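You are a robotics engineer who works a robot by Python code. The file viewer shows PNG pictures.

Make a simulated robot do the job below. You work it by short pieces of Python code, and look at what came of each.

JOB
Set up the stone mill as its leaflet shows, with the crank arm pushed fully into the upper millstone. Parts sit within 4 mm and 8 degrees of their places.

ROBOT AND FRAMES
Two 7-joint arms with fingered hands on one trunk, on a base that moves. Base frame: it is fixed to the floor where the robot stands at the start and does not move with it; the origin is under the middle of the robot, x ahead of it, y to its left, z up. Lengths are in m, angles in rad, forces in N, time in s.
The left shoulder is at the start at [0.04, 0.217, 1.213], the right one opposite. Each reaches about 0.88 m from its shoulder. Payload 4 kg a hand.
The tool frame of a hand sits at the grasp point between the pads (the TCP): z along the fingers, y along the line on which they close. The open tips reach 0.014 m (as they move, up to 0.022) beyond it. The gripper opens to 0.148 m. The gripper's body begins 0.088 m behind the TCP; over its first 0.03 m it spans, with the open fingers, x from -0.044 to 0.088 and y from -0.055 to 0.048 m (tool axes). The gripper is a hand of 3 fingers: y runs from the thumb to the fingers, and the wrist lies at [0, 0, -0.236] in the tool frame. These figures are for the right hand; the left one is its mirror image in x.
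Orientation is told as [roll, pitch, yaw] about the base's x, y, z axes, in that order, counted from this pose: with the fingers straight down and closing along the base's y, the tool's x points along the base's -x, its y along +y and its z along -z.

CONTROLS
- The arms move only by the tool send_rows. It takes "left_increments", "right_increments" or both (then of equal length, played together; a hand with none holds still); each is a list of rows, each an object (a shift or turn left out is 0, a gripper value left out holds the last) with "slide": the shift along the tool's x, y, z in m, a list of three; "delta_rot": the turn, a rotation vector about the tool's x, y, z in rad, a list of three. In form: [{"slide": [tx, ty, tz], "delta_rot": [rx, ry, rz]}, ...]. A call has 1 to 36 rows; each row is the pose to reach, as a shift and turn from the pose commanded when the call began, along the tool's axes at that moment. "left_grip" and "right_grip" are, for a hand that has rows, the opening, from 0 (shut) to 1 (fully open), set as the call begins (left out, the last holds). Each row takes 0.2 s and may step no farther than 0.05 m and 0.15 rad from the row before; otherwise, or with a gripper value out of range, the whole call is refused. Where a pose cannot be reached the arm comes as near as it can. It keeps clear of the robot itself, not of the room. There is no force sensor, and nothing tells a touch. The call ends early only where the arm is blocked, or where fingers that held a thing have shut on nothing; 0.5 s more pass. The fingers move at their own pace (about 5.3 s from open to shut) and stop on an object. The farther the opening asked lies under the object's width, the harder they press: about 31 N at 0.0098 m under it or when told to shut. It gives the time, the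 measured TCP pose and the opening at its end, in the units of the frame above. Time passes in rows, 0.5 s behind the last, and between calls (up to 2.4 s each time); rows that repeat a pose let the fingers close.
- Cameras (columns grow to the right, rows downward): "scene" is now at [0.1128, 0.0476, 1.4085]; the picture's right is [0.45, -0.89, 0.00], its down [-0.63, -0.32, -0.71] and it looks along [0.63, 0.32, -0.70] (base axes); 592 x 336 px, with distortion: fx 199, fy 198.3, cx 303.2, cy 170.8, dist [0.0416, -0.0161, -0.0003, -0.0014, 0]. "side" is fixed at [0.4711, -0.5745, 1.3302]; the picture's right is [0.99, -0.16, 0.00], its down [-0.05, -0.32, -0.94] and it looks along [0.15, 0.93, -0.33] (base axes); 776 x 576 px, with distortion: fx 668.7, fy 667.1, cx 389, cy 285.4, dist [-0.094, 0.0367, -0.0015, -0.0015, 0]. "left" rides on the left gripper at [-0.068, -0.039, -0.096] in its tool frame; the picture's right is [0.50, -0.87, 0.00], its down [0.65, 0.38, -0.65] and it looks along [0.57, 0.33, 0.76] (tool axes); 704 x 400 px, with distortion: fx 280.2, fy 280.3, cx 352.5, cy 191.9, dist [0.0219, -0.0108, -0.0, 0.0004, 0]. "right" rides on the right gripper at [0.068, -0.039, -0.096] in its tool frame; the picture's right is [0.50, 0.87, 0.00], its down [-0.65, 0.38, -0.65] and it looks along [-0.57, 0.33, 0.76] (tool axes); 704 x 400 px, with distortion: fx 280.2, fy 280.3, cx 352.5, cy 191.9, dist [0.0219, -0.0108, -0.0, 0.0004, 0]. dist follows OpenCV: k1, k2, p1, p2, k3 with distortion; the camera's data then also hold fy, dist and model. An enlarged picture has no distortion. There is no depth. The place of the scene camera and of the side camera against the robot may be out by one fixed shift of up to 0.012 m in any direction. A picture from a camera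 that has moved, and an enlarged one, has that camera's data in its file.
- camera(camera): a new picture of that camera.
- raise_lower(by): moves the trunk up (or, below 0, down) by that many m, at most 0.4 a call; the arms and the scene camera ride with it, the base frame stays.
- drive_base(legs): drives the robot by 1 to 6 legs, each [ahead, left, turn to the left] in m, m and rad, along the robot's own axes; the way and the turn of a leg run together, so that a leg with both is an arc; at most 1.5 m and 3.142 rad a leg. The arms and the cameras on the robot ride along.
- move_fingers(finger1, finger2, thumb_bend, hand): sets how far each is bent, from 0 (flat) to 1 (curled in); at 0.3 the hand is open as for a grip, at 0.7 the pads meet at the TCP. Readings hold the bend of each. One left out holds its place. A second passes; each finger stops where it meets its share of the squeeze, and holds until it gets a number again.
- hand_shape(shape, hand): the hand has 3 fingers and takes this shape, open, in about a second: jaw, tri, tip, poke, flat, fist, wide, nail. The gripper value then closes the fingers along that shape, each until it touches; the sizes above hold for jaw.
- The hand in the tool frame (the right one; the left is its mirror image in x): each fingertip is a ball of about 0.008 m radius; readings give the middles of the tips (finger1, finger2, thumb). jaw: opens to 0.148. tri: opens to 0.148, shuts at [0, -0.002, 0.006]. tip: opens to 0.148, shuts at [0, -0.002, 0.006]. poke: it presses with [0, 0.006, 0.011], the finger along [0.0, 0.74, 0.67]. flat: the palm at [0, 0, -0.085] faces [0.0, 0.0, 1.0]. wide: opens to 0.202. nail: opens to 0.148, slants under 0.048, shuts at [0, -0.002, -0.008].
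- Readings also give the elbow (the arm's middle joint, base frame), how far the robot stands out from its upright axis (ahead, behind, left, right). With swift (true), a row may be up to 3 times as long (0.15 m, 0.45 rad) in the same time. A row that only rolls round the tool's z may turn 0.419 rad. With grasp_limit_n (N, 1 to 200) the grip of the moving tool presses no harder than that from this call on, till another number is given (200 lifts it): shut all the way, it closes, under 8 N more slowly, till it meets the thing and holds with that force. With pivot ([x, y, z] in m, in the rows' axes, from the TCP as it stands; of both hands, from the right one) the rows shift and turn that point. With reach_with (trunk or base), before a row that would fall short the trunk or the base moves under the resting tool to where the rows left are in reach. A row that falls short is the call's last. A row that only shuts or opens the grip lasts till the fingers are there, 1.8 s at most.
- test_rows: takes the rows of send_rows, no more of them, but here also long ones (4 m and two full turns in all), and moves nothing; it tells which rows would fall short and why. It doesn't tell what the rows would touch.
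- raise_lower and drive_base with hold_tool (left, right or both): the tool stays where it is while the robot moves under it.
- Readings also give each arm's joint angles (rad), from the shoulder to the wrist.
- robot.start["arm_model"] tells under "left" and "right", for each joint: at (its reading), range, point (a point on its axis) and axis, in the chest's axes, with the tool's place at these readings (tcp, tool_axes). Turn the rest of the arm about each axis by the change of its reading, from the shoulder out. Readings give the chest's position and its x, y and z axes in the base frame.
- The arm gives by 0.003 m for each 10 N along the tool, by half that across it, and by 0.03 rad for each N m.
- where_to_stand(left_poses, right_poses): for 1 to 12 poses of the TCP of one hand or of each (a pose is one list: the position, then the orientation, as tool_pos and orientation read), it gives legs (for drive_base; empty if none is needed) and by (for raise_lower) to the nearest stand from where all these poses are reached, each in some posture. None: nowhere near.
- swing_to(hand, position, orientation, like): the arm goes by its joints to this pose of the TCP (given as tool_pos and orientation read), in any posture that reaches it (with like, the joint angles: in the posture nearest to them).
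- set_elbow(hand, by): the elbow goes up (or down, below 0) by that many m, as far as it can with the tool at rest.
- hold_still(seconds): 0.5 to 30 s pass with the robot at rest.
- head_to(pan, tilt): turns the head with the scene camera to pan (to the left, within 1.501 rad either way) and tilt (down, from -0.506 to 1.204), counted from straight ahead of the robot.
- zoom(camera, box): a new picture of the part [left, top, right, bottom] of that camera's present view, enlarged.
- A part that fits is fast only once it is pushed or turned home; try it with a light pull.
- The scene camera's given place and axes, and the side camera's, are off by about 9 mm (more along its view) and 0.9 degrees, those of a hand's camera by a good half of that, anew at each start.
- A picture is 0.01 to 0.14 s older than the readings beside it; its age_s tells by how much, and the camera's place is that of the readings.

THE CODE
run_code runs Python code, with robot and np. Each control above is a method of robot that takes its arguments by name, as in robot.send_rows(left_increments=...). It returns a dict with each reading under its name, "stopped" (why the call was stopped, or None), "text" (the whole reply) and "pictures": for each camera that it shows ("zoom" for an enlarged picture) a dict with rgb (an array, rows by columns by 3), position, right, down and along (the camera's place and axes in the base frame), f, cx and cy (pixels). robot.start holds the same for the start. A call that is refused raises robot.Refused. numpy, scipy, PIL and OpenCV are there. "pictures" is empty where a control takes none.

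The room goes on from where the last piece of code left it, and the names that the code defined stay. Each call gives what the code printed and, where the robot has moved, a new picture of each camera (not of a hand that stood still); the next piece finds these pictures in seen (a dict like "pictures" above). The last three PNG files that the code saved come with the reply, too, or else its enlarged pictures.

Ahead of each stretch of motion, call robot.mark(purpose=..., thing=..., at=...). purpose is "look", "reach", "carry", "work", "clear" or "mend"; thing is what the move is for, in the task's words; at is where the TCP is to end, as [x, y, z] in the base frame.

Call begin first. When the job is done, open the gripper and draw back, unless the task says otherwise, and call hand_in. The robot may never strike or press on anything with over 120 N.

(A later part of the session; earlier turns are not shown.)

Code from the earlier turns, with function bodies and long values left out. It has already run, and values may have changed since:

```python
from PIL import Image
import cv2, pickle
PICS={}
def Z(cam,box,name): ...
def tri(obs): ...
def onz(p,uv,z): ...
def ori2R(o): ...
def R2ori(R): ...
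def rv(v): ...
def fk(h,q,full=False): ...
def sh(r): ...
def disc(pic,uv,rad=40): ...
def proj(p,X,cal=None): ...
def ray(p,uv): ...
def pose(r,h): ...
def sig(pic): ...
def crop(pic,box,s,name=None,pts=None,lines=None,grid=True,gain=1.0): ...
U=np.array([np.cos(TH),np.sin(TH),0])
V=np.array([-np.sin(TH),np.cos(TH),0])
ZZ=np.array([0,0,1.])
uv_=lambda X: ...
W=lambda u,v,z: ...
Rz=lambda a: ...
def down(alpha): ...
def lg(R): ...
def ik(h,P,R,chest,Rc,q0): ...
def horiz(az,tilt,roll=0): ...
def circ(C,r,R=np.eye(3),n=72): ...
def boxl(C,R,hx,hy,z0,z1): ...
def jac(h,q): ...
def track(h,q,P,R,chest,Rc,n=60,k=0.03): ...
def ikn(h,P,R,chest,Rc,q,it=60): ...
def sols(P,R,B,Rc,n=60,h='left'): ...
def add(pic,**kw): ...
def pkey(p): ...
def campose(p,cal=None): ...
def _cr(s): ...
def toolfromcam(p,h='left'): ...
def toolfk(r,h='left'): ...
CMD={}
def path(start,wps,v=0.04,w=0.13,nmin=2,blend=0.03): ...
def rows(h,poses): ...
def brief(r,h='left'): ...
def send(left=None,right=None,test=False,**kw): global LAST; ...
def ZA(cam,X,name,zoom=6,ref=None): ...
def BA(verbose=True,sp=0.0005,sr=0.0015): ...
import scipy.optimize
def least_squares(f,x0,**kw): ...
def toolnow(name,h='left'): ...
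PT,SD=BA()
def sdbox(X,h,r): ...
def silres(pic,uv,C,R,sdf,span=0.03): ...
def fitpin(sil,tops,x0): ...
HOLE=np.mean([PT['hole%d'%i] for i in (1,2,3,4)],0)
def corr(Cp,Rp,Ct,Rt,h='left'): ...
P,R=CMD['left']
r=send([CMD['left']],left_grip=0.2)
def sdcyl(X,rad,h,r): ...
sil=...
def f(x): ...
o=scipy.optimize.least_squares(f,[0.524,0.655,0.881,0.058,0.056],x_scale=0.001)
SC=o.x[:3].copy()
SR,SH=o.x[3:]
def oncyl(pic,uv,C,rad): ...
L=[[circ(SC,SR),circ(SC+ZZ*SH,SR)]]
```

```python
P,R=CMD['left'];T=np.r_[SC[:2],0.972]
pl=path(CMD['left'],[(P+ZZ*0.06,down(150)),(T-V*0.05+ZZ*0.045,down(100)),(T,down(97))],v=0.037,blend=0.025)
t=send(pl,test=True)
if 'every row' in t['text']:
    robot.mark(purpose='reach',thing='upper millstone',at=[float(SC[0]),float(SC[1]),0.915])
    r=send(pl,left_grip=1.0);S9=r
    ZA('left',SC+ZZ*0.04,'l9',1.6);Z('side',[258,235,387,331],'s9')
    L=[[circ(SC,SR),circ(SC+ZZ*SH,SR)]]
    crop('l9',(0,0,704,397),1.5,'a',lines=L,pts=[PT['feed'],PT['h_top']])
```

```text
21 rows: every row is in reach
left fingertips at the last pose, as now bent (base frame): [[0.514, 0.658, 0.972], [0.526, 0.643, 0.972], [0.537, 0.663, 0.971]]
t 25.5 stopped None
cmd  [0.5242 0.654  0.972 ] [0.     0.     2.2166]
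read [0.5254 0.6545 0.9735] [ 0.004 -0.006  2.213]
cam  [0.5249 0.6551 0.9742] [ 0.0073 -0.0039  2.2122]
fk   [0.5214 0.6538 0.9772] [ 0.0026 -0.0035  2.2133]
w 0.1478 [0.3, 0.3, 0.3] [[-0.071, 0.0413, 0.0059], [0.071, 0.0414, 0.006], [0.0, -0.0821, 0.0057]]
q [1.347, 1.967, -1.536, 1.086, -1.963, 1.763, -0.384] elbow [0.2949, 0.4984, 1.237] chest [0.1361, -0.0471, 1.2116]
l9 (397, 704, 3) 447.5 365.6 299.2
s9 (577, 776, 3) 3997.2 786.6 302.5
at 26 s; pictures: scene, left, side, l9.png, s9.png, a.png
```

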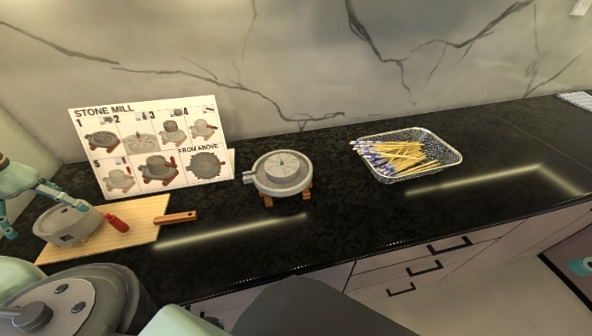

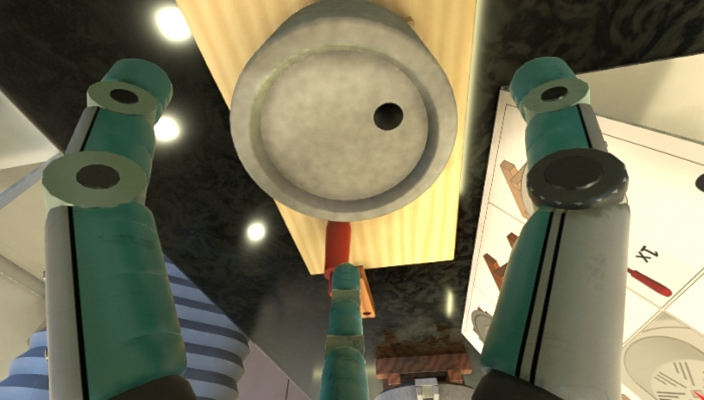

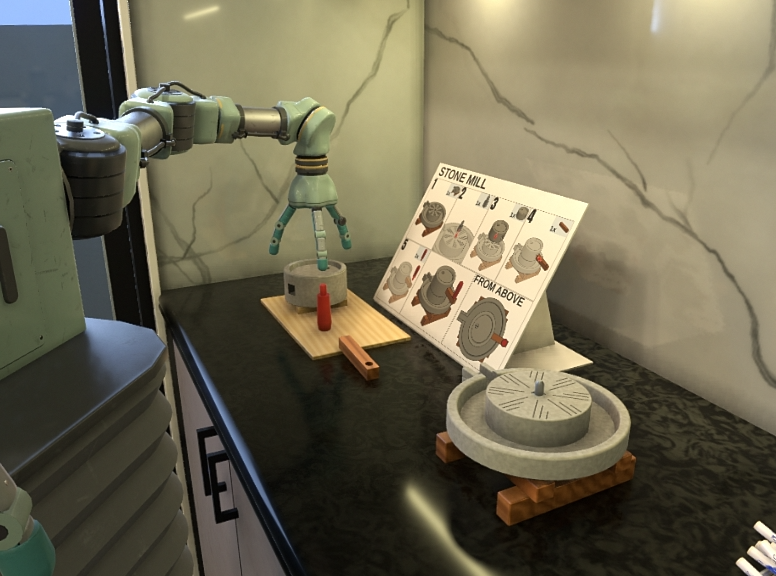

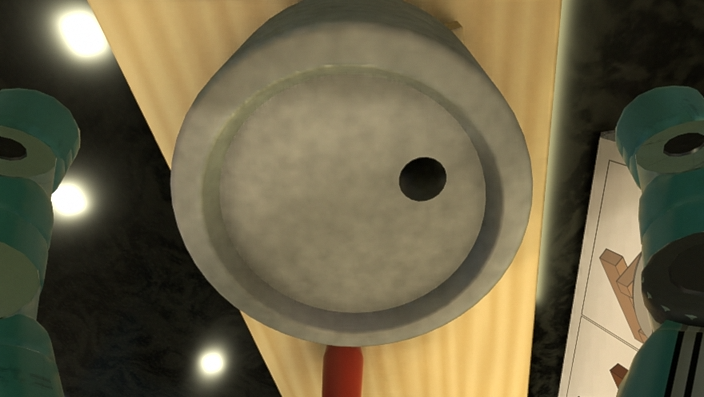

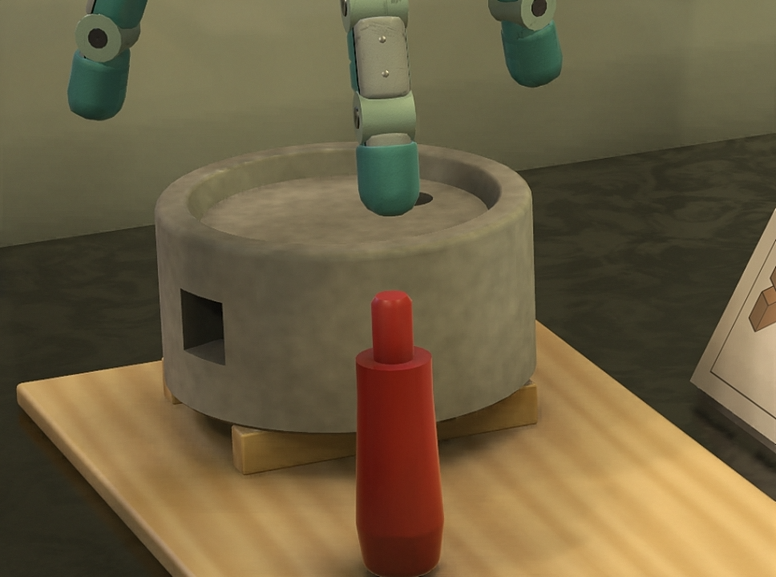

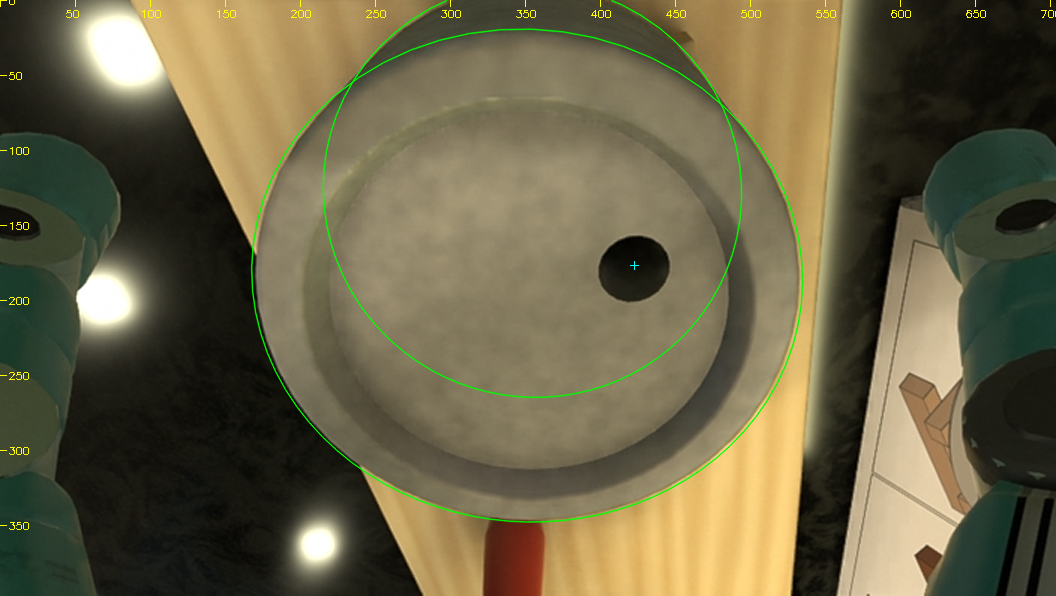

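```python
add('l9',feed=(422.5,179))
T=np.r_[SC[0]-0.0008,SC[1]-0.001,0.913]
r=send(path(CMD['left'],[(T,down(97))],v=0.02))
r=send([CMD['left']],left_grip=0.0,grasp_limit_n=200);S10=r
Z('side',[258,235,387,331],'s10')
```

```text
l9 feed [-0.2  2.4]
t 27.5 stopped None
cmd  [0.5234 0.653  0.913 ] [0.     0.     2.2166]
read [0.5228 0.6529 0.9151] [ 0.004 -0.006  2.214]
cam  [0.5233 0.6537 0.9148] [ 0.0045 -0.0057  2.2147]
fk   [0.5205 0.6523 0.9172] [ 0.0004 -0.0046  2.2151]
w 0.1478 [0.3, 0.3, 0.3] [[-0.071, 0.0413, 0.0059], [0.071, 0.0414, 0.006], [0.0, -0.0821, 0.0057]]
q [1.504, 1.948, -1.789, 1.082, -1.894, 1.597, -0.309] elbow [0.2962, 0.5001, 1.2113] chest [0.1361, -0.047, 1.2112]
t 29.7 stopped None
cmd  [0.5234 0.653  0.913 ] [0.     0.     2.2166]
read [0.5232 0.6526 0.9144] [ 0.01  -0.006  2.215]
cam  [0.5236 0.6534 0.9143] [ 0.0081 -0.0068  2.2148]
fk   [0.5216 0.6519 0.9173] [ 0.0045 -0.0036  2.2159]
w 0.1117 [0.4, 0.4, 0.4] [[-0.0562, 0.032, 0.0062], [0.0555, 0.0317, 0.0059], [-0.0003, -0.0649, 0.0057]]
q [1.501, 1.944, -1.787, 1.077, -1.892, 1.602, -0.312] elbow [0.2963, 0.5009, 1.2127] chest [0.1365, -0.0467, 1.2111]
s10 (577, 776, 3) 3997.2 786.6 302.5
at 30 s; pictures: scene, left, side, s10.png
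```

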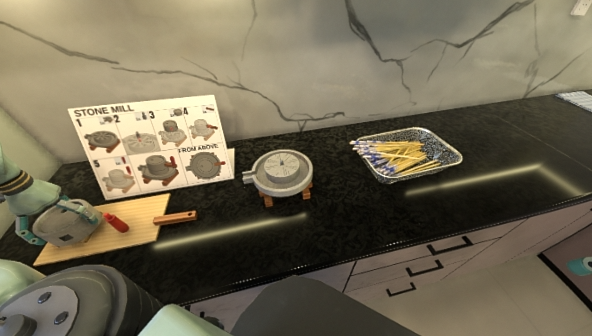

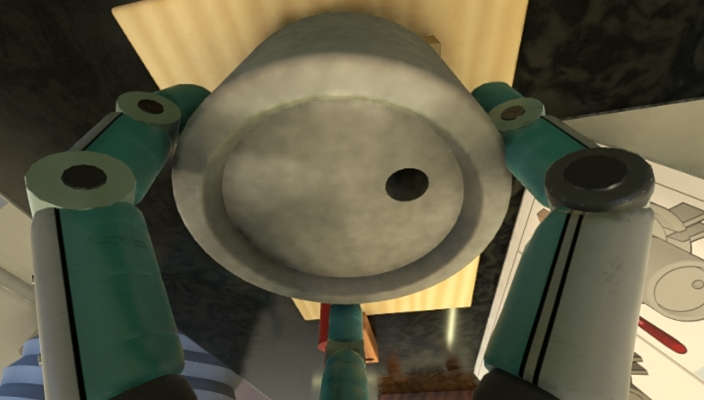

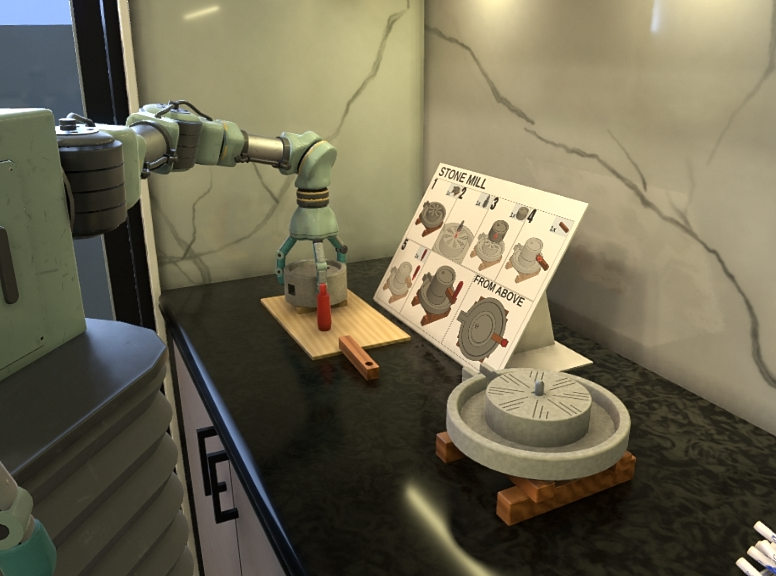

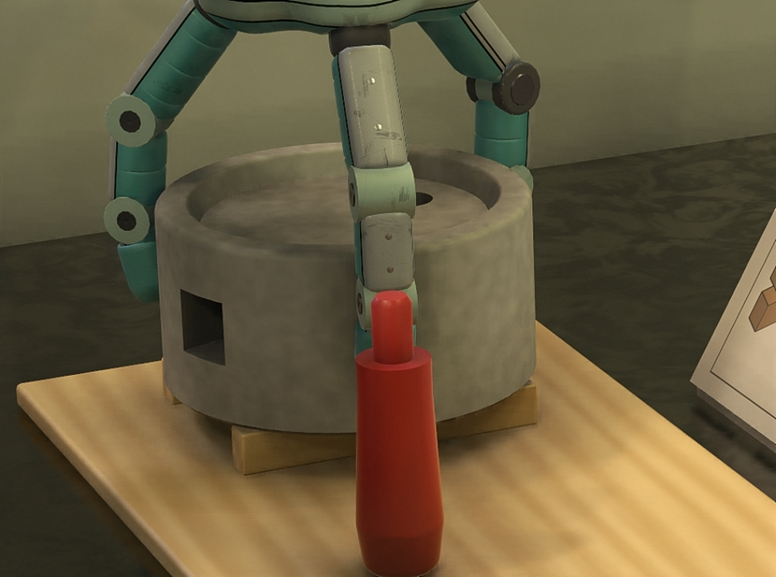

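```python
PICS['10_left']=dict(seen['left'],cam='left');f0=disc('10_left',(407,186),35)
robot.mark(purpose='carry',thing='upper millstone onto the pivot pin',at=[float(HOLE[0]),float(HOLE[1]),0.993])
P,R=CMD['left']
r=send(path(CMD['left'],[(P+ZZ*0.03,R)],v=0.01));S11=r
PICS['11_left']=dict(robot.camera(camera='left')['pictures']['left'],cam='left');print(f0,disc('11_left',(407,186),35))
Z('side',[258,235,387,331],'s11')
```

```text
t 32.0 stopped None
cmd  [0.5234 0.653  0.943 ] [0.     0.     2.2166]
read [0.5236 0.653  0.946 ] [ 0.008 -0.006  2.215]
cam  [0.5225 0.654  0.944 ] [ 0.0073 -0.0056  2.2146]
fk   [0.5194 0.6516 0.9459] [ 0.0051 -0.0042  2.2141]
w 0.1116 [0.4, 0.4, 0.4] [[-0.056, 0.0328, 0.006], [0.0555, 0.0317, 0.0059], [-0.0003, -0.0634, 0.0053]]
q [1.408, 1.97, -1.649, 1.117, -1.925, 1.677, -0.326] elbow [0.2916, 0.4991, 1.2305] chest [0.1367, -0.0444, 1.2101]
(np.float64(406.9), np.float64(183.8), 980) (np.float64(405.2), np.float64(183.5), 963)
s11 (577, 776, 3) 3997.2 786.6 302.5
at 32 s; pictures: scene, left, side, s11.png
```

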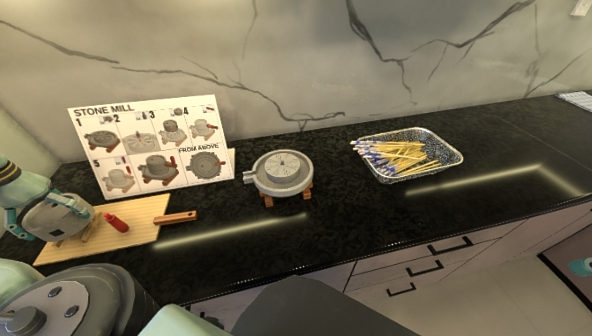

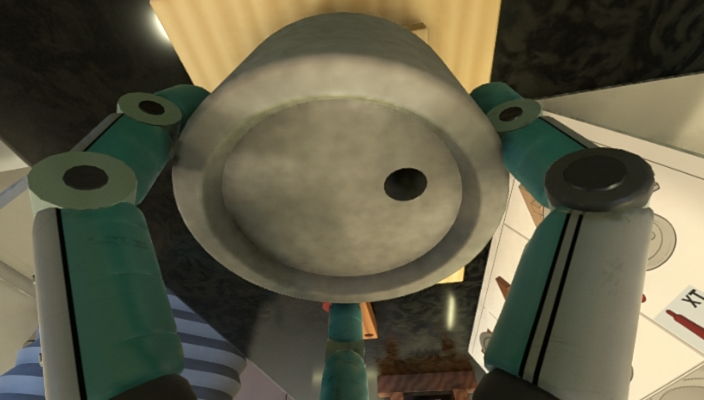

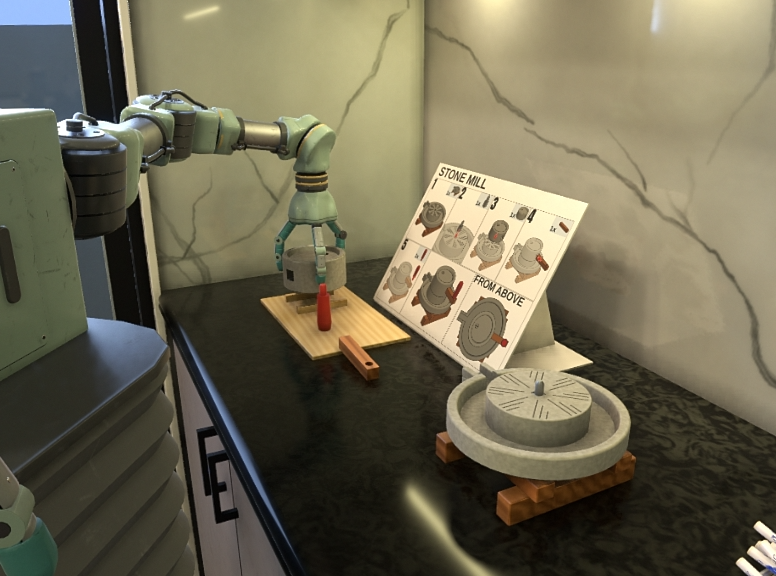

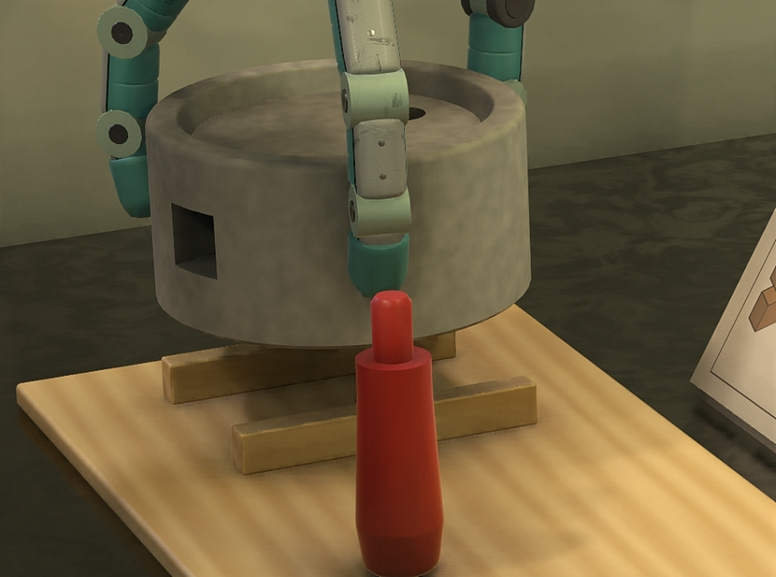

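```python
P,R=CMD['left'];T=np.r_[HOLE[:2],1.019]
pl=path(CMD['left'],[(np.r_[P[:2],1.03],down(97)),(T+V*0.03+ZZ*0.018,down(167)),(T,down(167))],v=0.028,blend=0.03)
t=send(pl,test=True)
if 'every row' in t['text']:
    r=send(pl);S12=r
    PICS['12_left']=dict(robot.camera(camera='left')['pictures']['left'],cam='left');print(disc('12_left',(407,186),35))
    Z('side',[440,285,650,455],'s12');ZA('scene',HOLE+ZZ*0.025,'sc12',5)
```

```text
28 rows: every row is in reach
left fingertips at the last pose, as now bent (base frame): [[0.704, 0.023, 1.012], [0.809, 0.057, 1.012], [0.729, 0.132, 1.012]]
t 38.6 stopped None
cmd  [0.7464 0.0717 1.019 ] [ 0.      0.     -2.8449]
read [0.7468 0.0713 1.0175] [-0.004 -0.006 -2.841]
cam  [0.7467 0.0715 1.0183] [-0.0063 -0.0059 -2.8446]
fk   [0.7439 0.0705 1.0215] [-0.0044 -0.0016 -2.8446]
w 0.1121 [0.39, 0.4, 0.4] [[-0.056, 0.0328, 0.006], [0.0548, 0.0332, 0.0065], [-0.0003, -0.0634, 0.0053]]
q [1.424, 0.925, -1.197, 1.613, -2.503, 2.316, 2.084] elbow [0.583, 0.2935, 1.1905] chest [0.1401, -0.0484, 1.2133]
(np.float64(403.3), np.float64(184.0), 1031)
s12 (577, 776, 3) 2213.5 -138.4 1.3
sc12 (335, 592, 3) 991.9 414.9 228.3
at 39 s; pictures: scene, left, side, s12.png, sc12.png
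```

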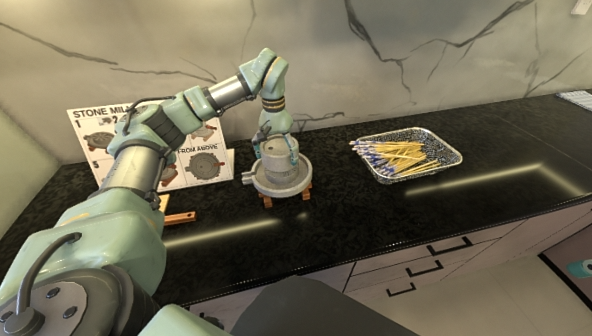

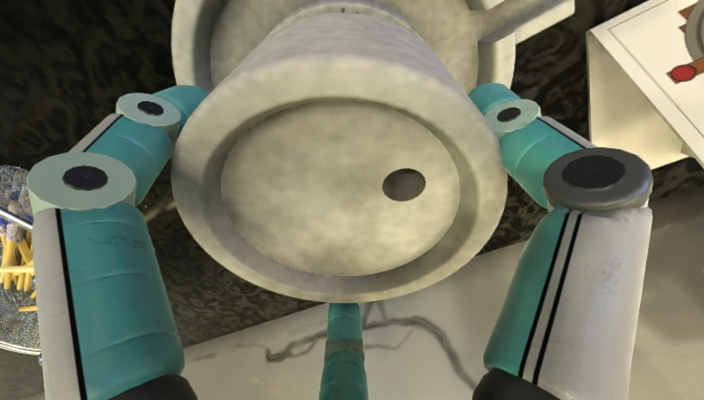

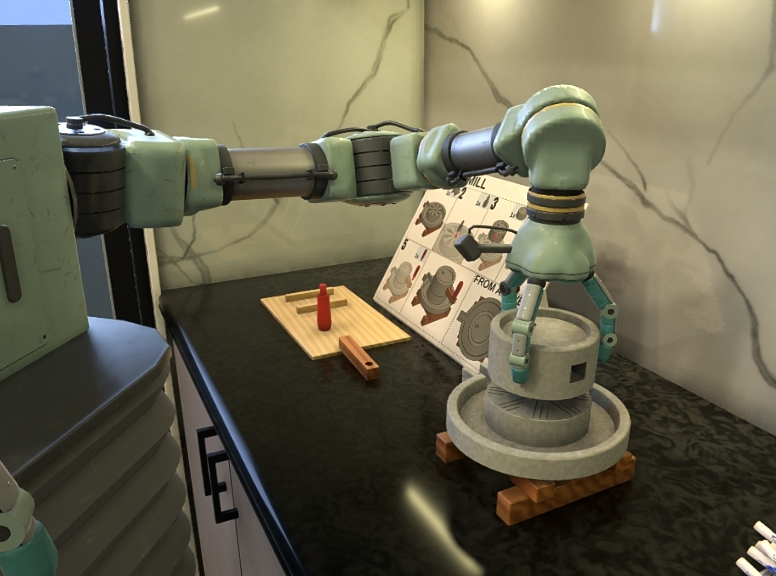

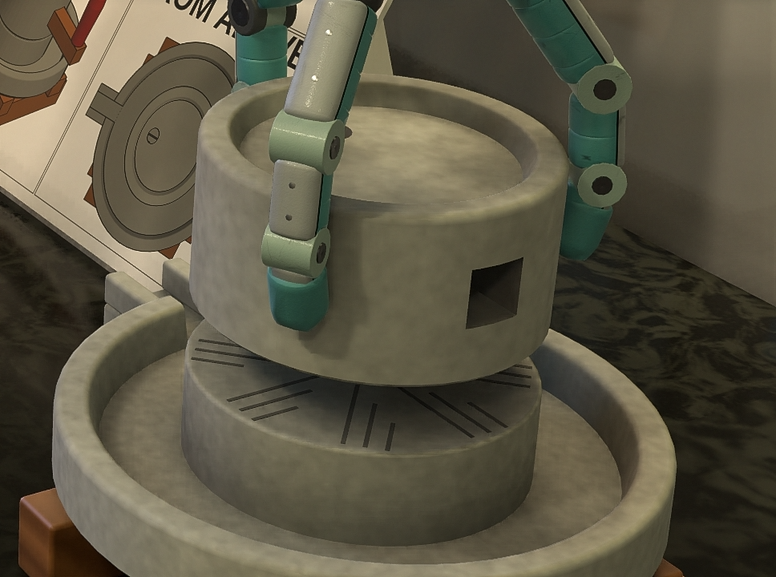

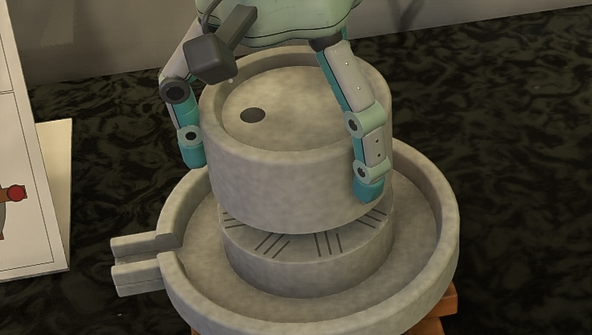

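```python
from scipy.ndimage import map_coordinates, gaussian_filter
from scipy.spatial import ConvexHull
def revolve(prof,n=96):
    t=np.linspace(0,2*np.pi,n,endpoint=False);return np.vstack([np.c_[r*np.cos(t),r*np.sin(t),np.full(n,z)] for r,z in prof])
def rcyl(R,H,r):
    a=np.linspace(0,np.pi/2,4);return revolve([(R-r+r*np.sin(b),r-r*np.cos(b)) for b in a]+[(R-r+r*np.cos(b),H-r+r*np.sin(b)) for b in a])
def silpts(pic,M,C,R,step=8):
    uv=proj(pic,C+M@R.T);h=ConvexHull(uv).vertices;X=[];N=[];acc=0
    for i,j in zip(h,np.roll(h,-1)):
        d=uv[j]-uv[i];L=np.linalg.norm(d)
        while acc<L:
            s=acc/L;X.append(M[i]*(1-s)+M[j]*s);N.append([d[1]/L,-d[0]/L]);acc+=step
        acc-=L
    return np.array(X),np.array(N)
def findedge(pic,uv,N,k,thr=4):
    p=PICS[pic]
    if '_g' not in p: p['_g']=gaussian_filter(p['rgb'].astype(float),(0.8,0.8,0))
    g=p['_g'];H,Wd=g.shape[:2];t=np.arange(-k-1,k+1.01,0.25);T=np.c_[-N[:,1],N[:,0]];prof=0
    for w in (-2,-1,0,1,2):
        q=uv[:,None]+t[None,:,None]*N[:,None]+w*T[:,None]
        prof=prof+np.stack([map_coordinates(g[...,c],[q[...,1],q[...,0]],order=1,mode='nearest') for c in range(3)],-1)/5
    gr=np.linalg.norm(prof[:,8:]-prof[:,:-8],axis=-1)/2;tt=t[4:-4];i=gr.argmax(1)
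    ok=(gr.max(1)>thr)&(i>0)&(i<len(tt)-1)&(uv[:,0]>k)&(uv[:,0]<Wd-k)&(uv[:,1]>k)&(uv[:,1]<H-k)
    return uv+tt[i][:,None]*N,ok
def teal(pic,uv,rad=5):
    p=PICS[pic]
    if '_t' not in p:
        a=p['rgb'].astype(int);m=((a[...,1]-a[...,0])>0.14*a[...,1]+4).astype(np.uint8);p['_t']=cv2.morphologyEx(m,cv2.MORPH_OPEN,np.ones((3,3)))
    m=cv2.dilate(p['_t'],np.ones((2*rad+1,2*rad+1)));return map_coordinates(m,[uv[:,1],uv[:,0]],order=0,mode='nearest')>0
def fitsil(pics,Ms,C,R,ks=(8,4,2.5),free=(0,1,2,3,4),pts=(),keep=None,show=True,noteal=True):
    if not isinstance(Ms,list): Ms=[Ms]
    free=list(free)
    for k in ks:
        D=[]
        for pic in pics:
            for mi,M in enumerate(Ms):
                X,N=silpts(pic,M,C,R);uv=proj(pic,C+X@R.T);e,ok=findedge(pic,uv,N,k)
                if noteal: ok&=~teal(pic,e)
                if keep: ok&=keep(pic,mi,X,uv)
                D.append((pic,X[ok],N[ok],e[ok]))
        def f(y):
            x=np.zeros(6);x[free]=y;C2=C+x[:3];R2=R@rv(x[3:])
            r=[((proj(pic,C2+X@R2.T)-e)*N).sum(1) for pic,X,N,e in D if len(X)]
            r+=[2*(proj(pic,C2+R2@np.array(X))-uv) for pic,X,uv in pts]
            return np.concatenate(r)
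        o=scipy.optimize.least_squares(f,np.zeros(len(free)),x_scale=0.01,loss='soft_l1',f_scale=0.5)
        x=np.zeros(6);x[free]=o.x;C=C+x[:3];R=R@rv(x[3:])
    print('fit',C,'axis',R[:,2],'n',[len(d[1]) for d in D],'med',np.median(np.abs(o.fun)).round(2),'sd',np.sqrt(np.diag(np.linalg.pinv(o.jac.T@o.jac))))
    if show:
        for pic in pics:
            im=cv2.resize(PICS[pic]['rgb'],None,fx=1.5,fy=1.5,interpolation=cv2.INTER_CUBIC)
            for p2,X,N,e in D:
                if p2==pic and len(X):
                    for a,b in zip(e,np.atleast_2d(proj(pic,C+X@R.T))):
                        cv2.circle(im,tuple(np.round((a+.5)*1.5-.5).astype(int).tolist()),2,(255,0,255),-1);cv2.circle(im,tuple(np.round((b+.5)*1.5-.5).astype(int).tolist()),1,(0,255,0),-1)
            Image.fromarray(im).save('fit_'+pic+'.png')
    return C,R
MS=rcyl(0.06,0.06,0.0025)
Cl,_=fitsil(['s_mill','s5','l5_full','l6_full','l8_full'],rcyl(0.06,0.04,0.0025),HOLE-ZZ*0.04,np.eye(3),free=(0,1),keep=lambda p,m,X,uv:X[:,2]>0.012,show=False)
Cs,Rs=fitsil(['s12','12_left'],MS,HOLE+ZZ*0.024,np.eye(3))
print(Cs-HOLE)
print([oncyl('s12',uv,Cs+Rs[:,2]*0.03,0.06) for uv in [(472,270),(524,257),(517,316),(466,329)]])
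```

```text
fit [0.7468 0.0725 0.9195] axis [0. 0. 1.] n [56, 92, 30, 39, 28] med 0.69 sd [0.     0.0001]
fit [0.7462 0.0719 0.9838] axis [ 0.0151 -0.0139  0.9998] n [119, 84] med 0.74 sd [0.0001 0.0002 0.0001 0.0027 0.0027]
[-0.0002  0.0002  0.0243]
[(-82.4, 0.0096), (-62.0, 0.0093), (-62.4, -0.0113), (-82.5, -0.0108)]
at 39 s; pictures: fit_s12.png, fit_12_left.png
```

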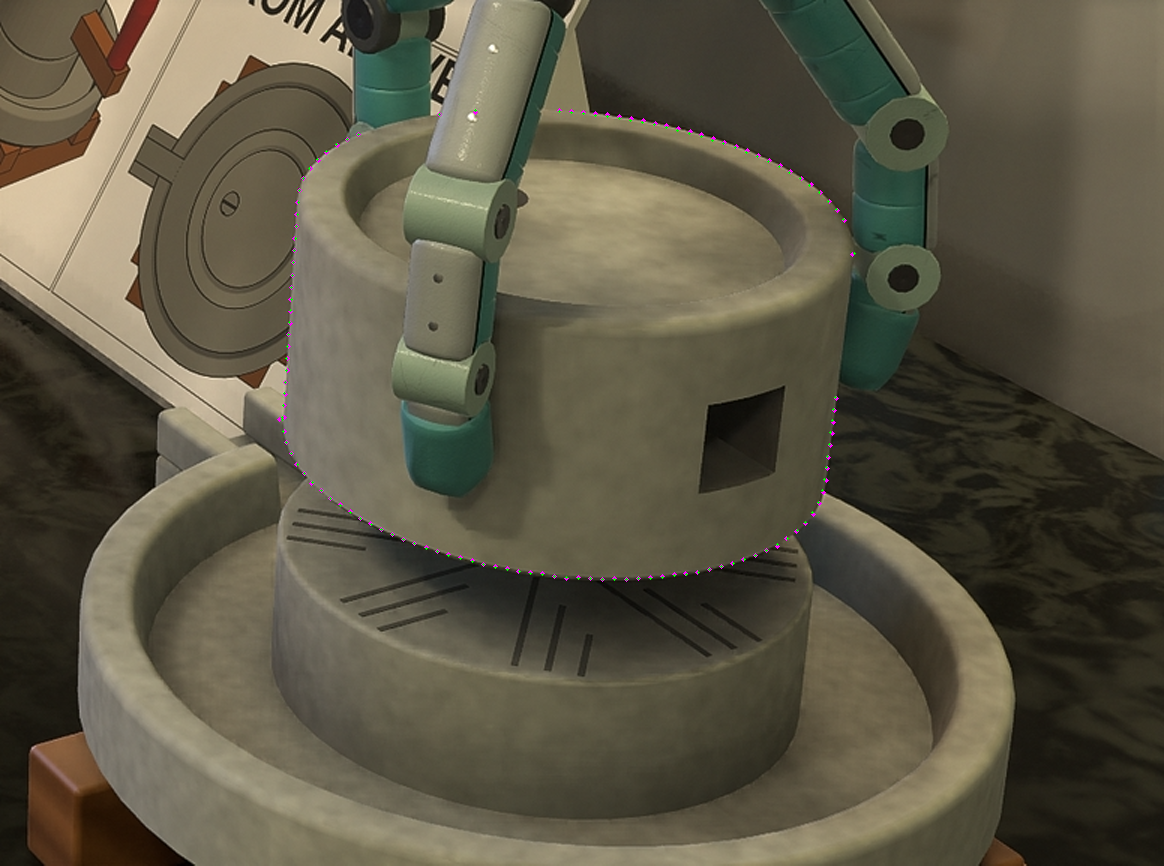

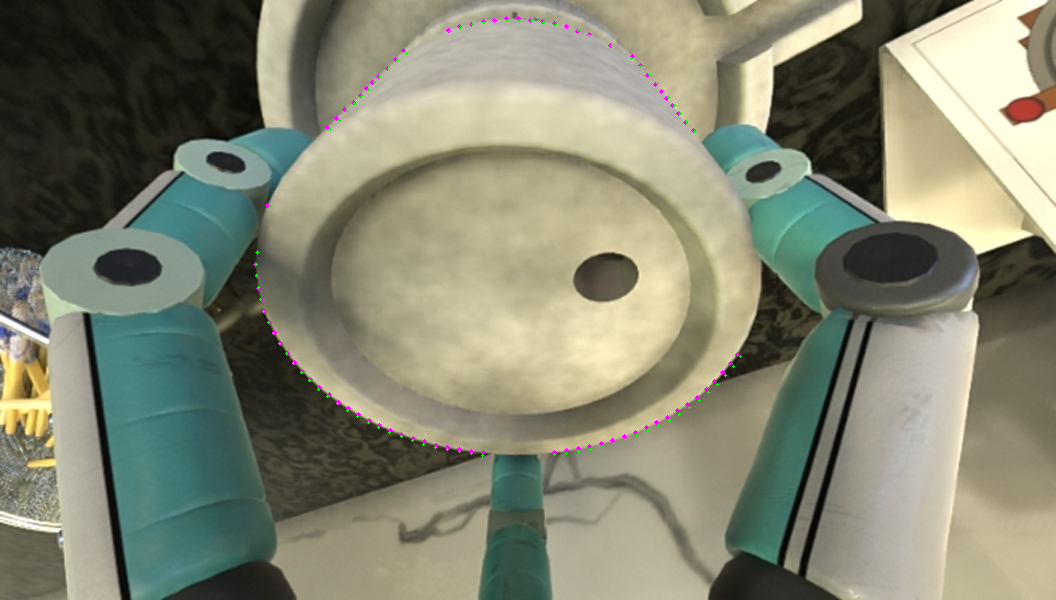

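```python
tgt=np.r_[(HOLE[:2]+Cl[:2])/2,HOLE[2]]
Rt=rv(np.cross(Rs[:,2],ZZ))@Rs
A=corr(Cs,Rs,tgt+ZZ*0.019,Rt);Bq=corr(Cs,Rs,tgt-ZZ*0.0003,Rt)
r=send(path(CMD['left'],[A,Bq],v=0.004,w=0.012,blend=0.002));S13=r
PICS['13_left']=dict(robot.camera(camera='left')['pictures']['left'],cam='left');print(disc('13_left',(407,186),35))
Z('side',[440,285,650,455],'s13')
Cs2,Rs2=fitsil(['s13','13_left'],MS,HOLE,np.eye(3),show=False);print(Cs2-HOLE)
```

```text
t 40.7 stopped None
cmd  [0.7462 0.0725 0.9944] [ 0.0177  0.0104 -2.8448]
read [0.7462 0.071  0.9935] [ 0.012  0.002 -2.844]
cam  [0.7474 0.072  0.994 ] [ 0.013   0.0019 -2.8453]
fk   [0.7443 0.0704 0.998 ] [ 0.0146  0.0078 -2.8462]
w 0.1121 [0.39, 0.4, 0.4] [[-0.056, 0.0328, 0.006], [0.0548, 0.0332, 0.0065], [-0.0003, -0.0634, 0.0053]]
q [1.346, 0.935, -1.157, 1.637, -2.503, 2.246, 2.126] elbow [0.5827, 0.2936, 1.1708] chest [0.1401, -0.0483, 1.2133]
(np.float64(403.3), np.float64(184.0), 1030)
s13 (577, 776, 3) 2213.5 -138.4 1.3
fit [0.7468 0.0722 0.9593] axis [-0.0056  0.0059  1.    ] n [115, 80] med 0.58 sd [0.0001 0.0001 0.0001 0.0032 0.003 ]
[ 0.0004  0.0004 -0.0002]
at 41 s; pictures: scene, left, side, s13.png
```

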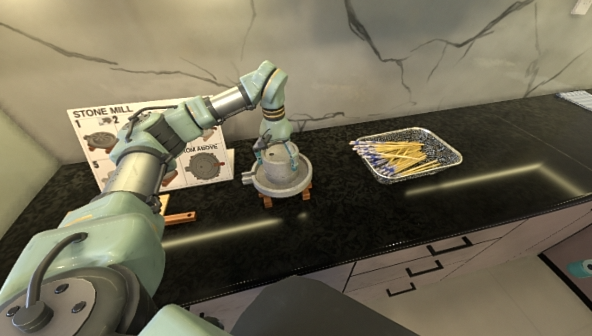

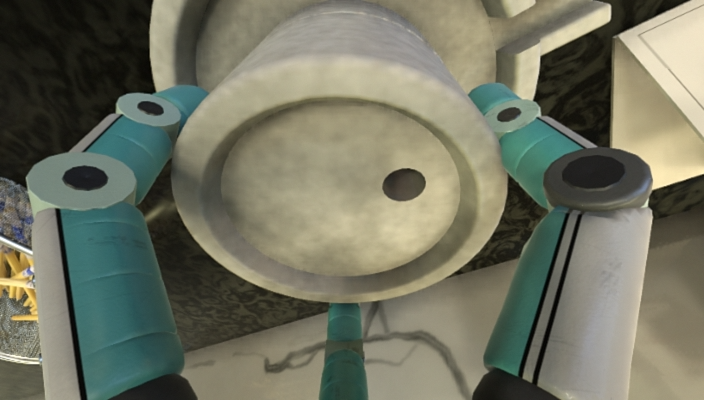

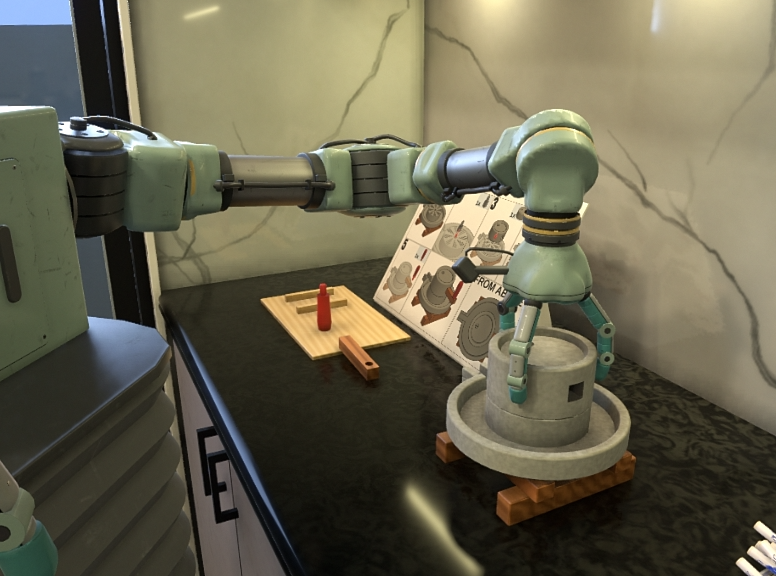

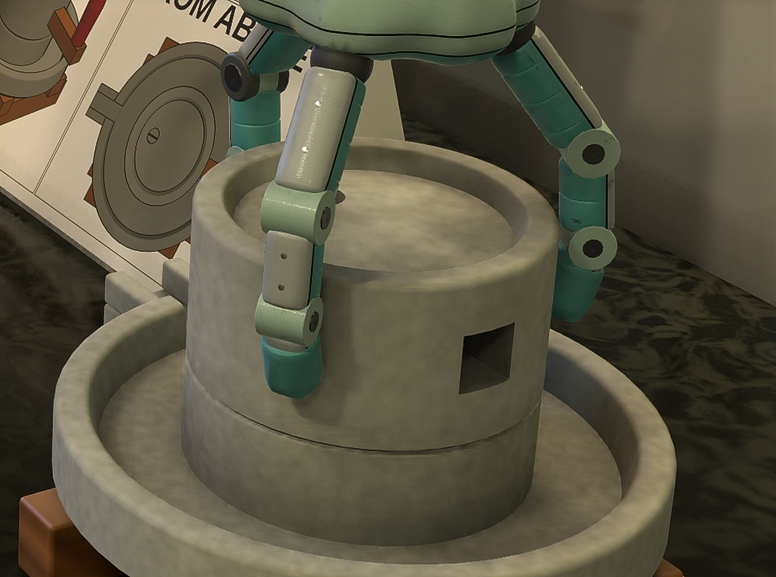

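```python
E=(PT['arm_endA']+PT['arm_endB'])/2;Tp=(PT['arm_tipA']+PT['arm_tipB'])/2
ax=(Tp-E)/np.linalg.norm(Tp-E);lat=np.cross(ax,ZZ);lat/=np.linalg.norm(lat);up=np.cross(lat,ax)
RB=np.array([lat,ax,up]).T;CB=E-up*0.010;print(CB,ax,np.linalg.norm(Tp-E))   # bar frame: origin at outer end, y toward tip
RG=RB@down(60);PG=CB+ax*0.024+up*0.0075-lat*0.010
robot.mark(purpose='clear',thing='upper millstone',at=[float(HOLE[0]),float(HOLE[1]),1.05])
P,R=CMD['left']
r=send([CMD['left']]+path(CMD['left'],[(P+ZZ*0.058,R)],v=0.025),left_grip=0.94)
pl=path(CMD['left'],[(PG+ZZ*0.17-V*0.17+U*0.04,down(125)),(PG+ZZ*0.075,RG),(PG+ZZ*0.032,RG)],v=0.035,w=0.125,blend=0.03)
t=send(pl,test=True)
if 'every row' in t['text'] and not r['stopped']:
    robot.mark(purpose='reach',thing='crank arm',at=[float(a) for a in PG])
    r=send(pl,left_grip=0.35);S14=r
    ZA('left',PG,'l14',2);Z('side',[300,290,429,386],'s14');Z('side',[480,335,609,431],'s14m')
    L=[boxl(CB+ax*0.0568,RB,.01,.0568,-.01,.01)]
    crop('l14',(0,0,704,397),1.5,'a',lines=L,pts=[PT['arm_hole']])
```

```text
[0.5903 0.3315 0.8689] [-0.2899  0.9544  0.0711] 0.11374443427725195
t 43.7 stopped None
cmd  [0.7462 0.0725 1.0524] [ 0.0177  0.0104 -2.8448]
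read [0.7461 0.071  1.0517] [ 0.012  0.004 -2.844]
cam  [0.7465 0.0728 1.0523] [ 0.015   0.0033 -2.8433]
fk   [0.7444 0.0703 1.0554] [ 0.012   0.0059 -2.8432]
w 0.14 [0.32, 0.33, 0.32] [[-0.0671, 0.0387, 0.006], [0.0664, 0.0396, 0.0062], [-0.0006, -0.0778, 0.0059]]
q [1.504, 0.929, -1.215, 1.602, -2.491, 2.365, 2.051] elbow [0.5817, 0.292, 1.2062] chest [0.139, -0.0494, 1.2137]
16 rows: every row is in reach
left fingertips at the last pose, as now bent (base frame): [[0.517, 0.403, 0.909], [0.556, 0.276, 0.899], [0.649, 0.374, 0.904]]
t 48.1 stopped None
cmd  [0.5739 0.351  0.9101] [ 0.     -0.0712  1.8657]
read [0.5745 0.3499 0.9106] [ 0.003 -0.071  1.868]
cam  [0.5748 0.3509 0.9093] [ 0.0039 -0.0724  1.8703]
fk   [0.571  0.3515 0.9122] [ 0.0003 -0.0704  1.8682]
w 0.0515 [0.56, 0.56, 0.56] [[-0.0291, 0.0172, 0.0066], [0.0297, 0.0161, 0.0065], [0.0004, -0.0342, 0.0051]]
q [1.328, 1.785, -1.606, 2.084, -2.189, 1.637, 0.532] elbow [0.358, 0.4924, 1.2243] chest [0.1358, -0.0459, 1.21]
l14 (397, 704, 3) 558.3 366.8 281.2
s14 (577, 776, 3) 3993.7 534.8 -27.6
s14m (577, 776, 3) 3914.3 -534.0 -291.9
at 48 s; pictures: scene, left, side, s14.png, s14m.png, a.png
```

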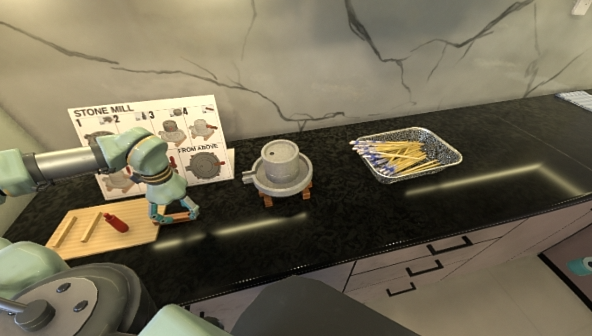

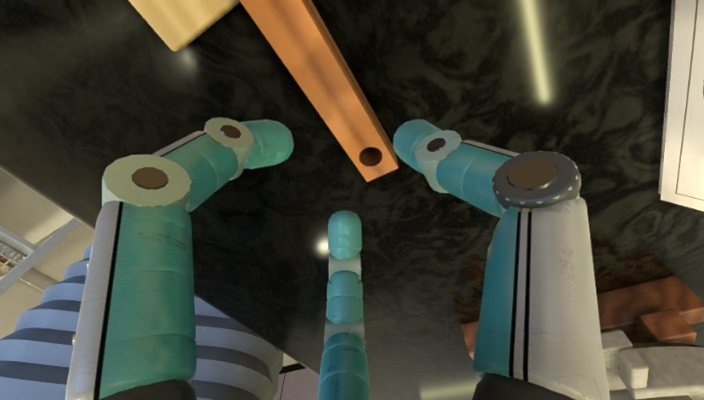

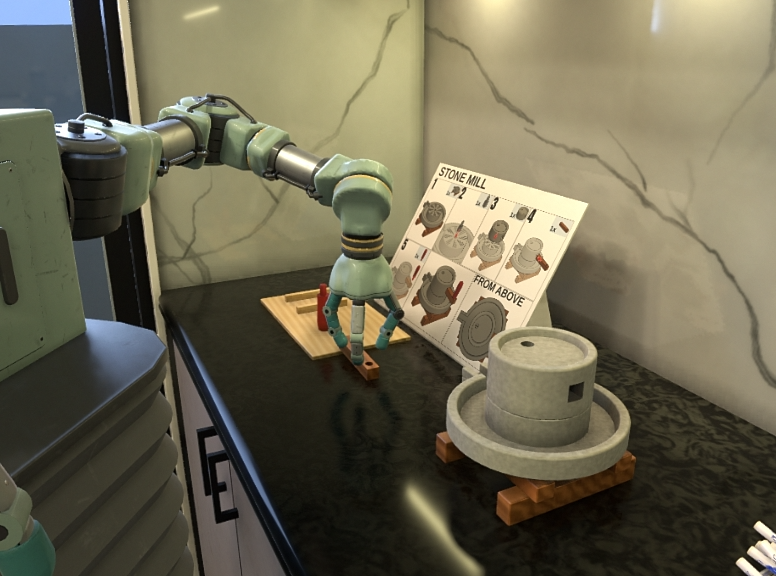

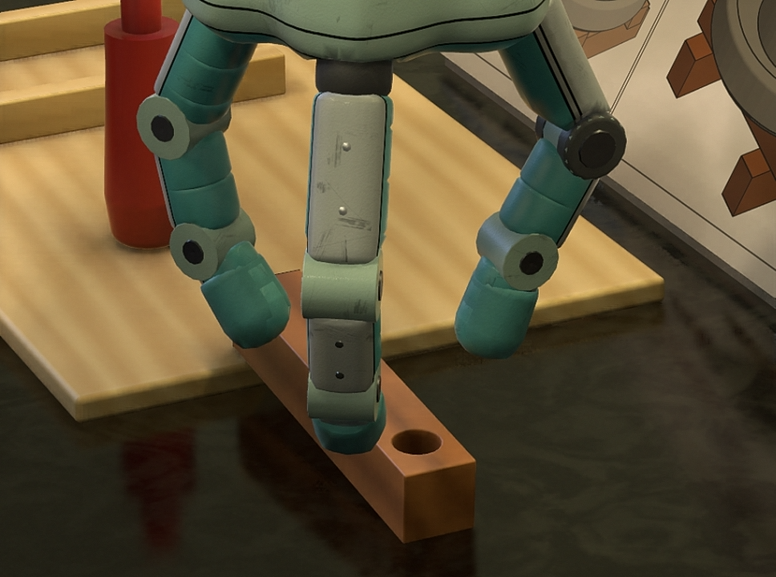

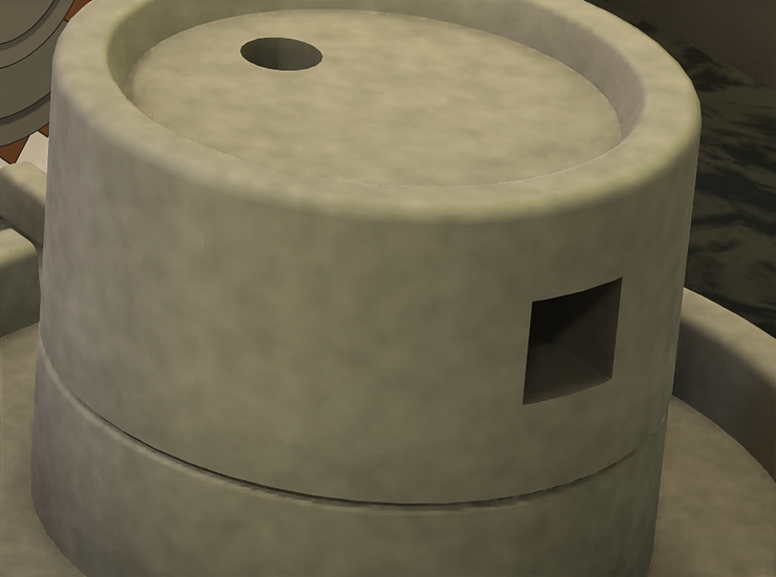

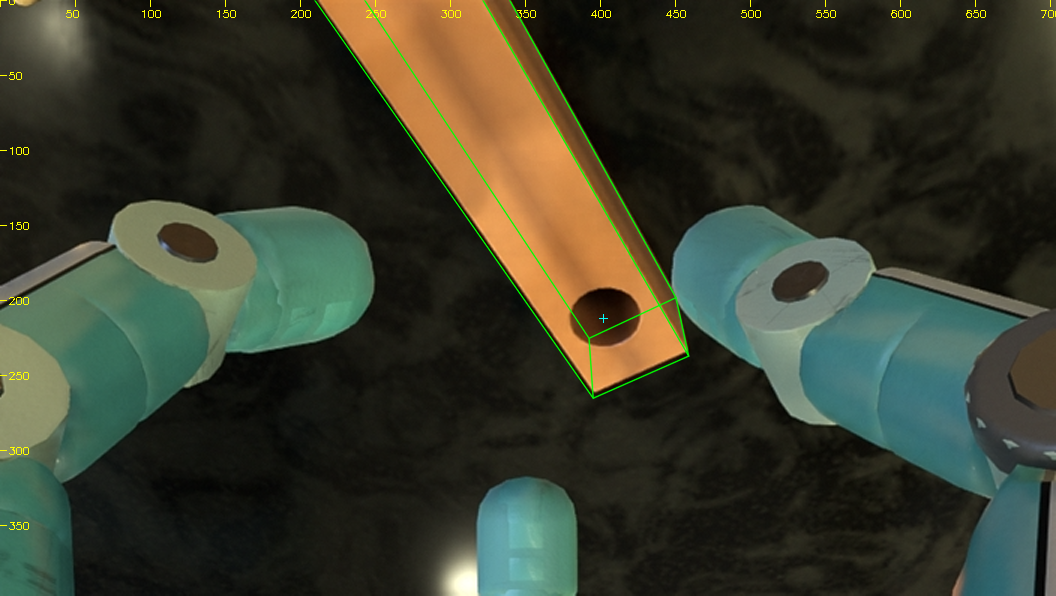

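```python
add('l14',arm_hole=(402.5,210.5),arm_endA=(395,261),arm_endB=(456,233))
LP=np.array([PT[k] for k in PT if k.startswith('lf_')]);c=LP.mean(0);n=np.linalg.svd(LP-c)[2][2];n*=-np.sign(n@U)
e1=np.cross(ZZ,n);e1/=np.linalg.norm(e1);e2=np.cross(n,e1)
def rect(pic,C,w,h,s):
    xs=np.arange(-w/2,w/2,s);ys=np.arange(h/2,-h/2,-s);X,Y=np.meshgrid(xs,ys)
    uv=proj(pic,C+X.reshape(-1,1)*e1+Y.reshape(-1,1)*e2).astype(np.float32).reshape(*X.shape,2)
    return cv2.remap(PICS[pic]['rgb'],uv[...,0],uv[...,1],cv2.INTER_CUBIC)
Image.fromarray(rect('l2a',PT['lf_a']+e1*0.015,0.16,0.12,0.00016)).save('a.png')
Z('side',[410,260,510,335],'s_fin')
Image.fromarray(rect('s_fin',PT['lf_b']+e1*0.005-e2*0.04,0.15,0.14,0.0002)).save('b.png')
ZA('scene',HOLE+ZZ*0.025,'sc14',5)
Cs3,_=fitsil(['s13','13_left'],MS,HOLE,np.eye(3),show=False,free=(0,1,2))
print([oncyl('s14m',uv,Cs3,0.06) for uv in [(532,301.5),(623,277),(611.5,378),(522.5,405)]])
crop('s14m',(490,250,660,430),4,'c',gain=2.2)
```

```text
l14 arm_hole [ 0.4 -1.1]
l14 arm_endA [-0.7 -6.1]
l14 arm_endB [-1.9 -1.7]
s_fin (577, 776, 3) 5117.4 -157.3 194.9
sc14 (335, 592, 3) 991.9 410.0 228.3
fit [0.7467 0.0724 0.9595] axis [0. 0. 1.] n [117, 75] med 0.54 sd [0.0001 0.0001 0.0001]
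[(-82.4, 0.0402), (-62.0, 0.04), (-62.2, 0.0195), (-82.3, 0.0194)]
at 48 s; pictures: b.png, sc14.png, c.png
```

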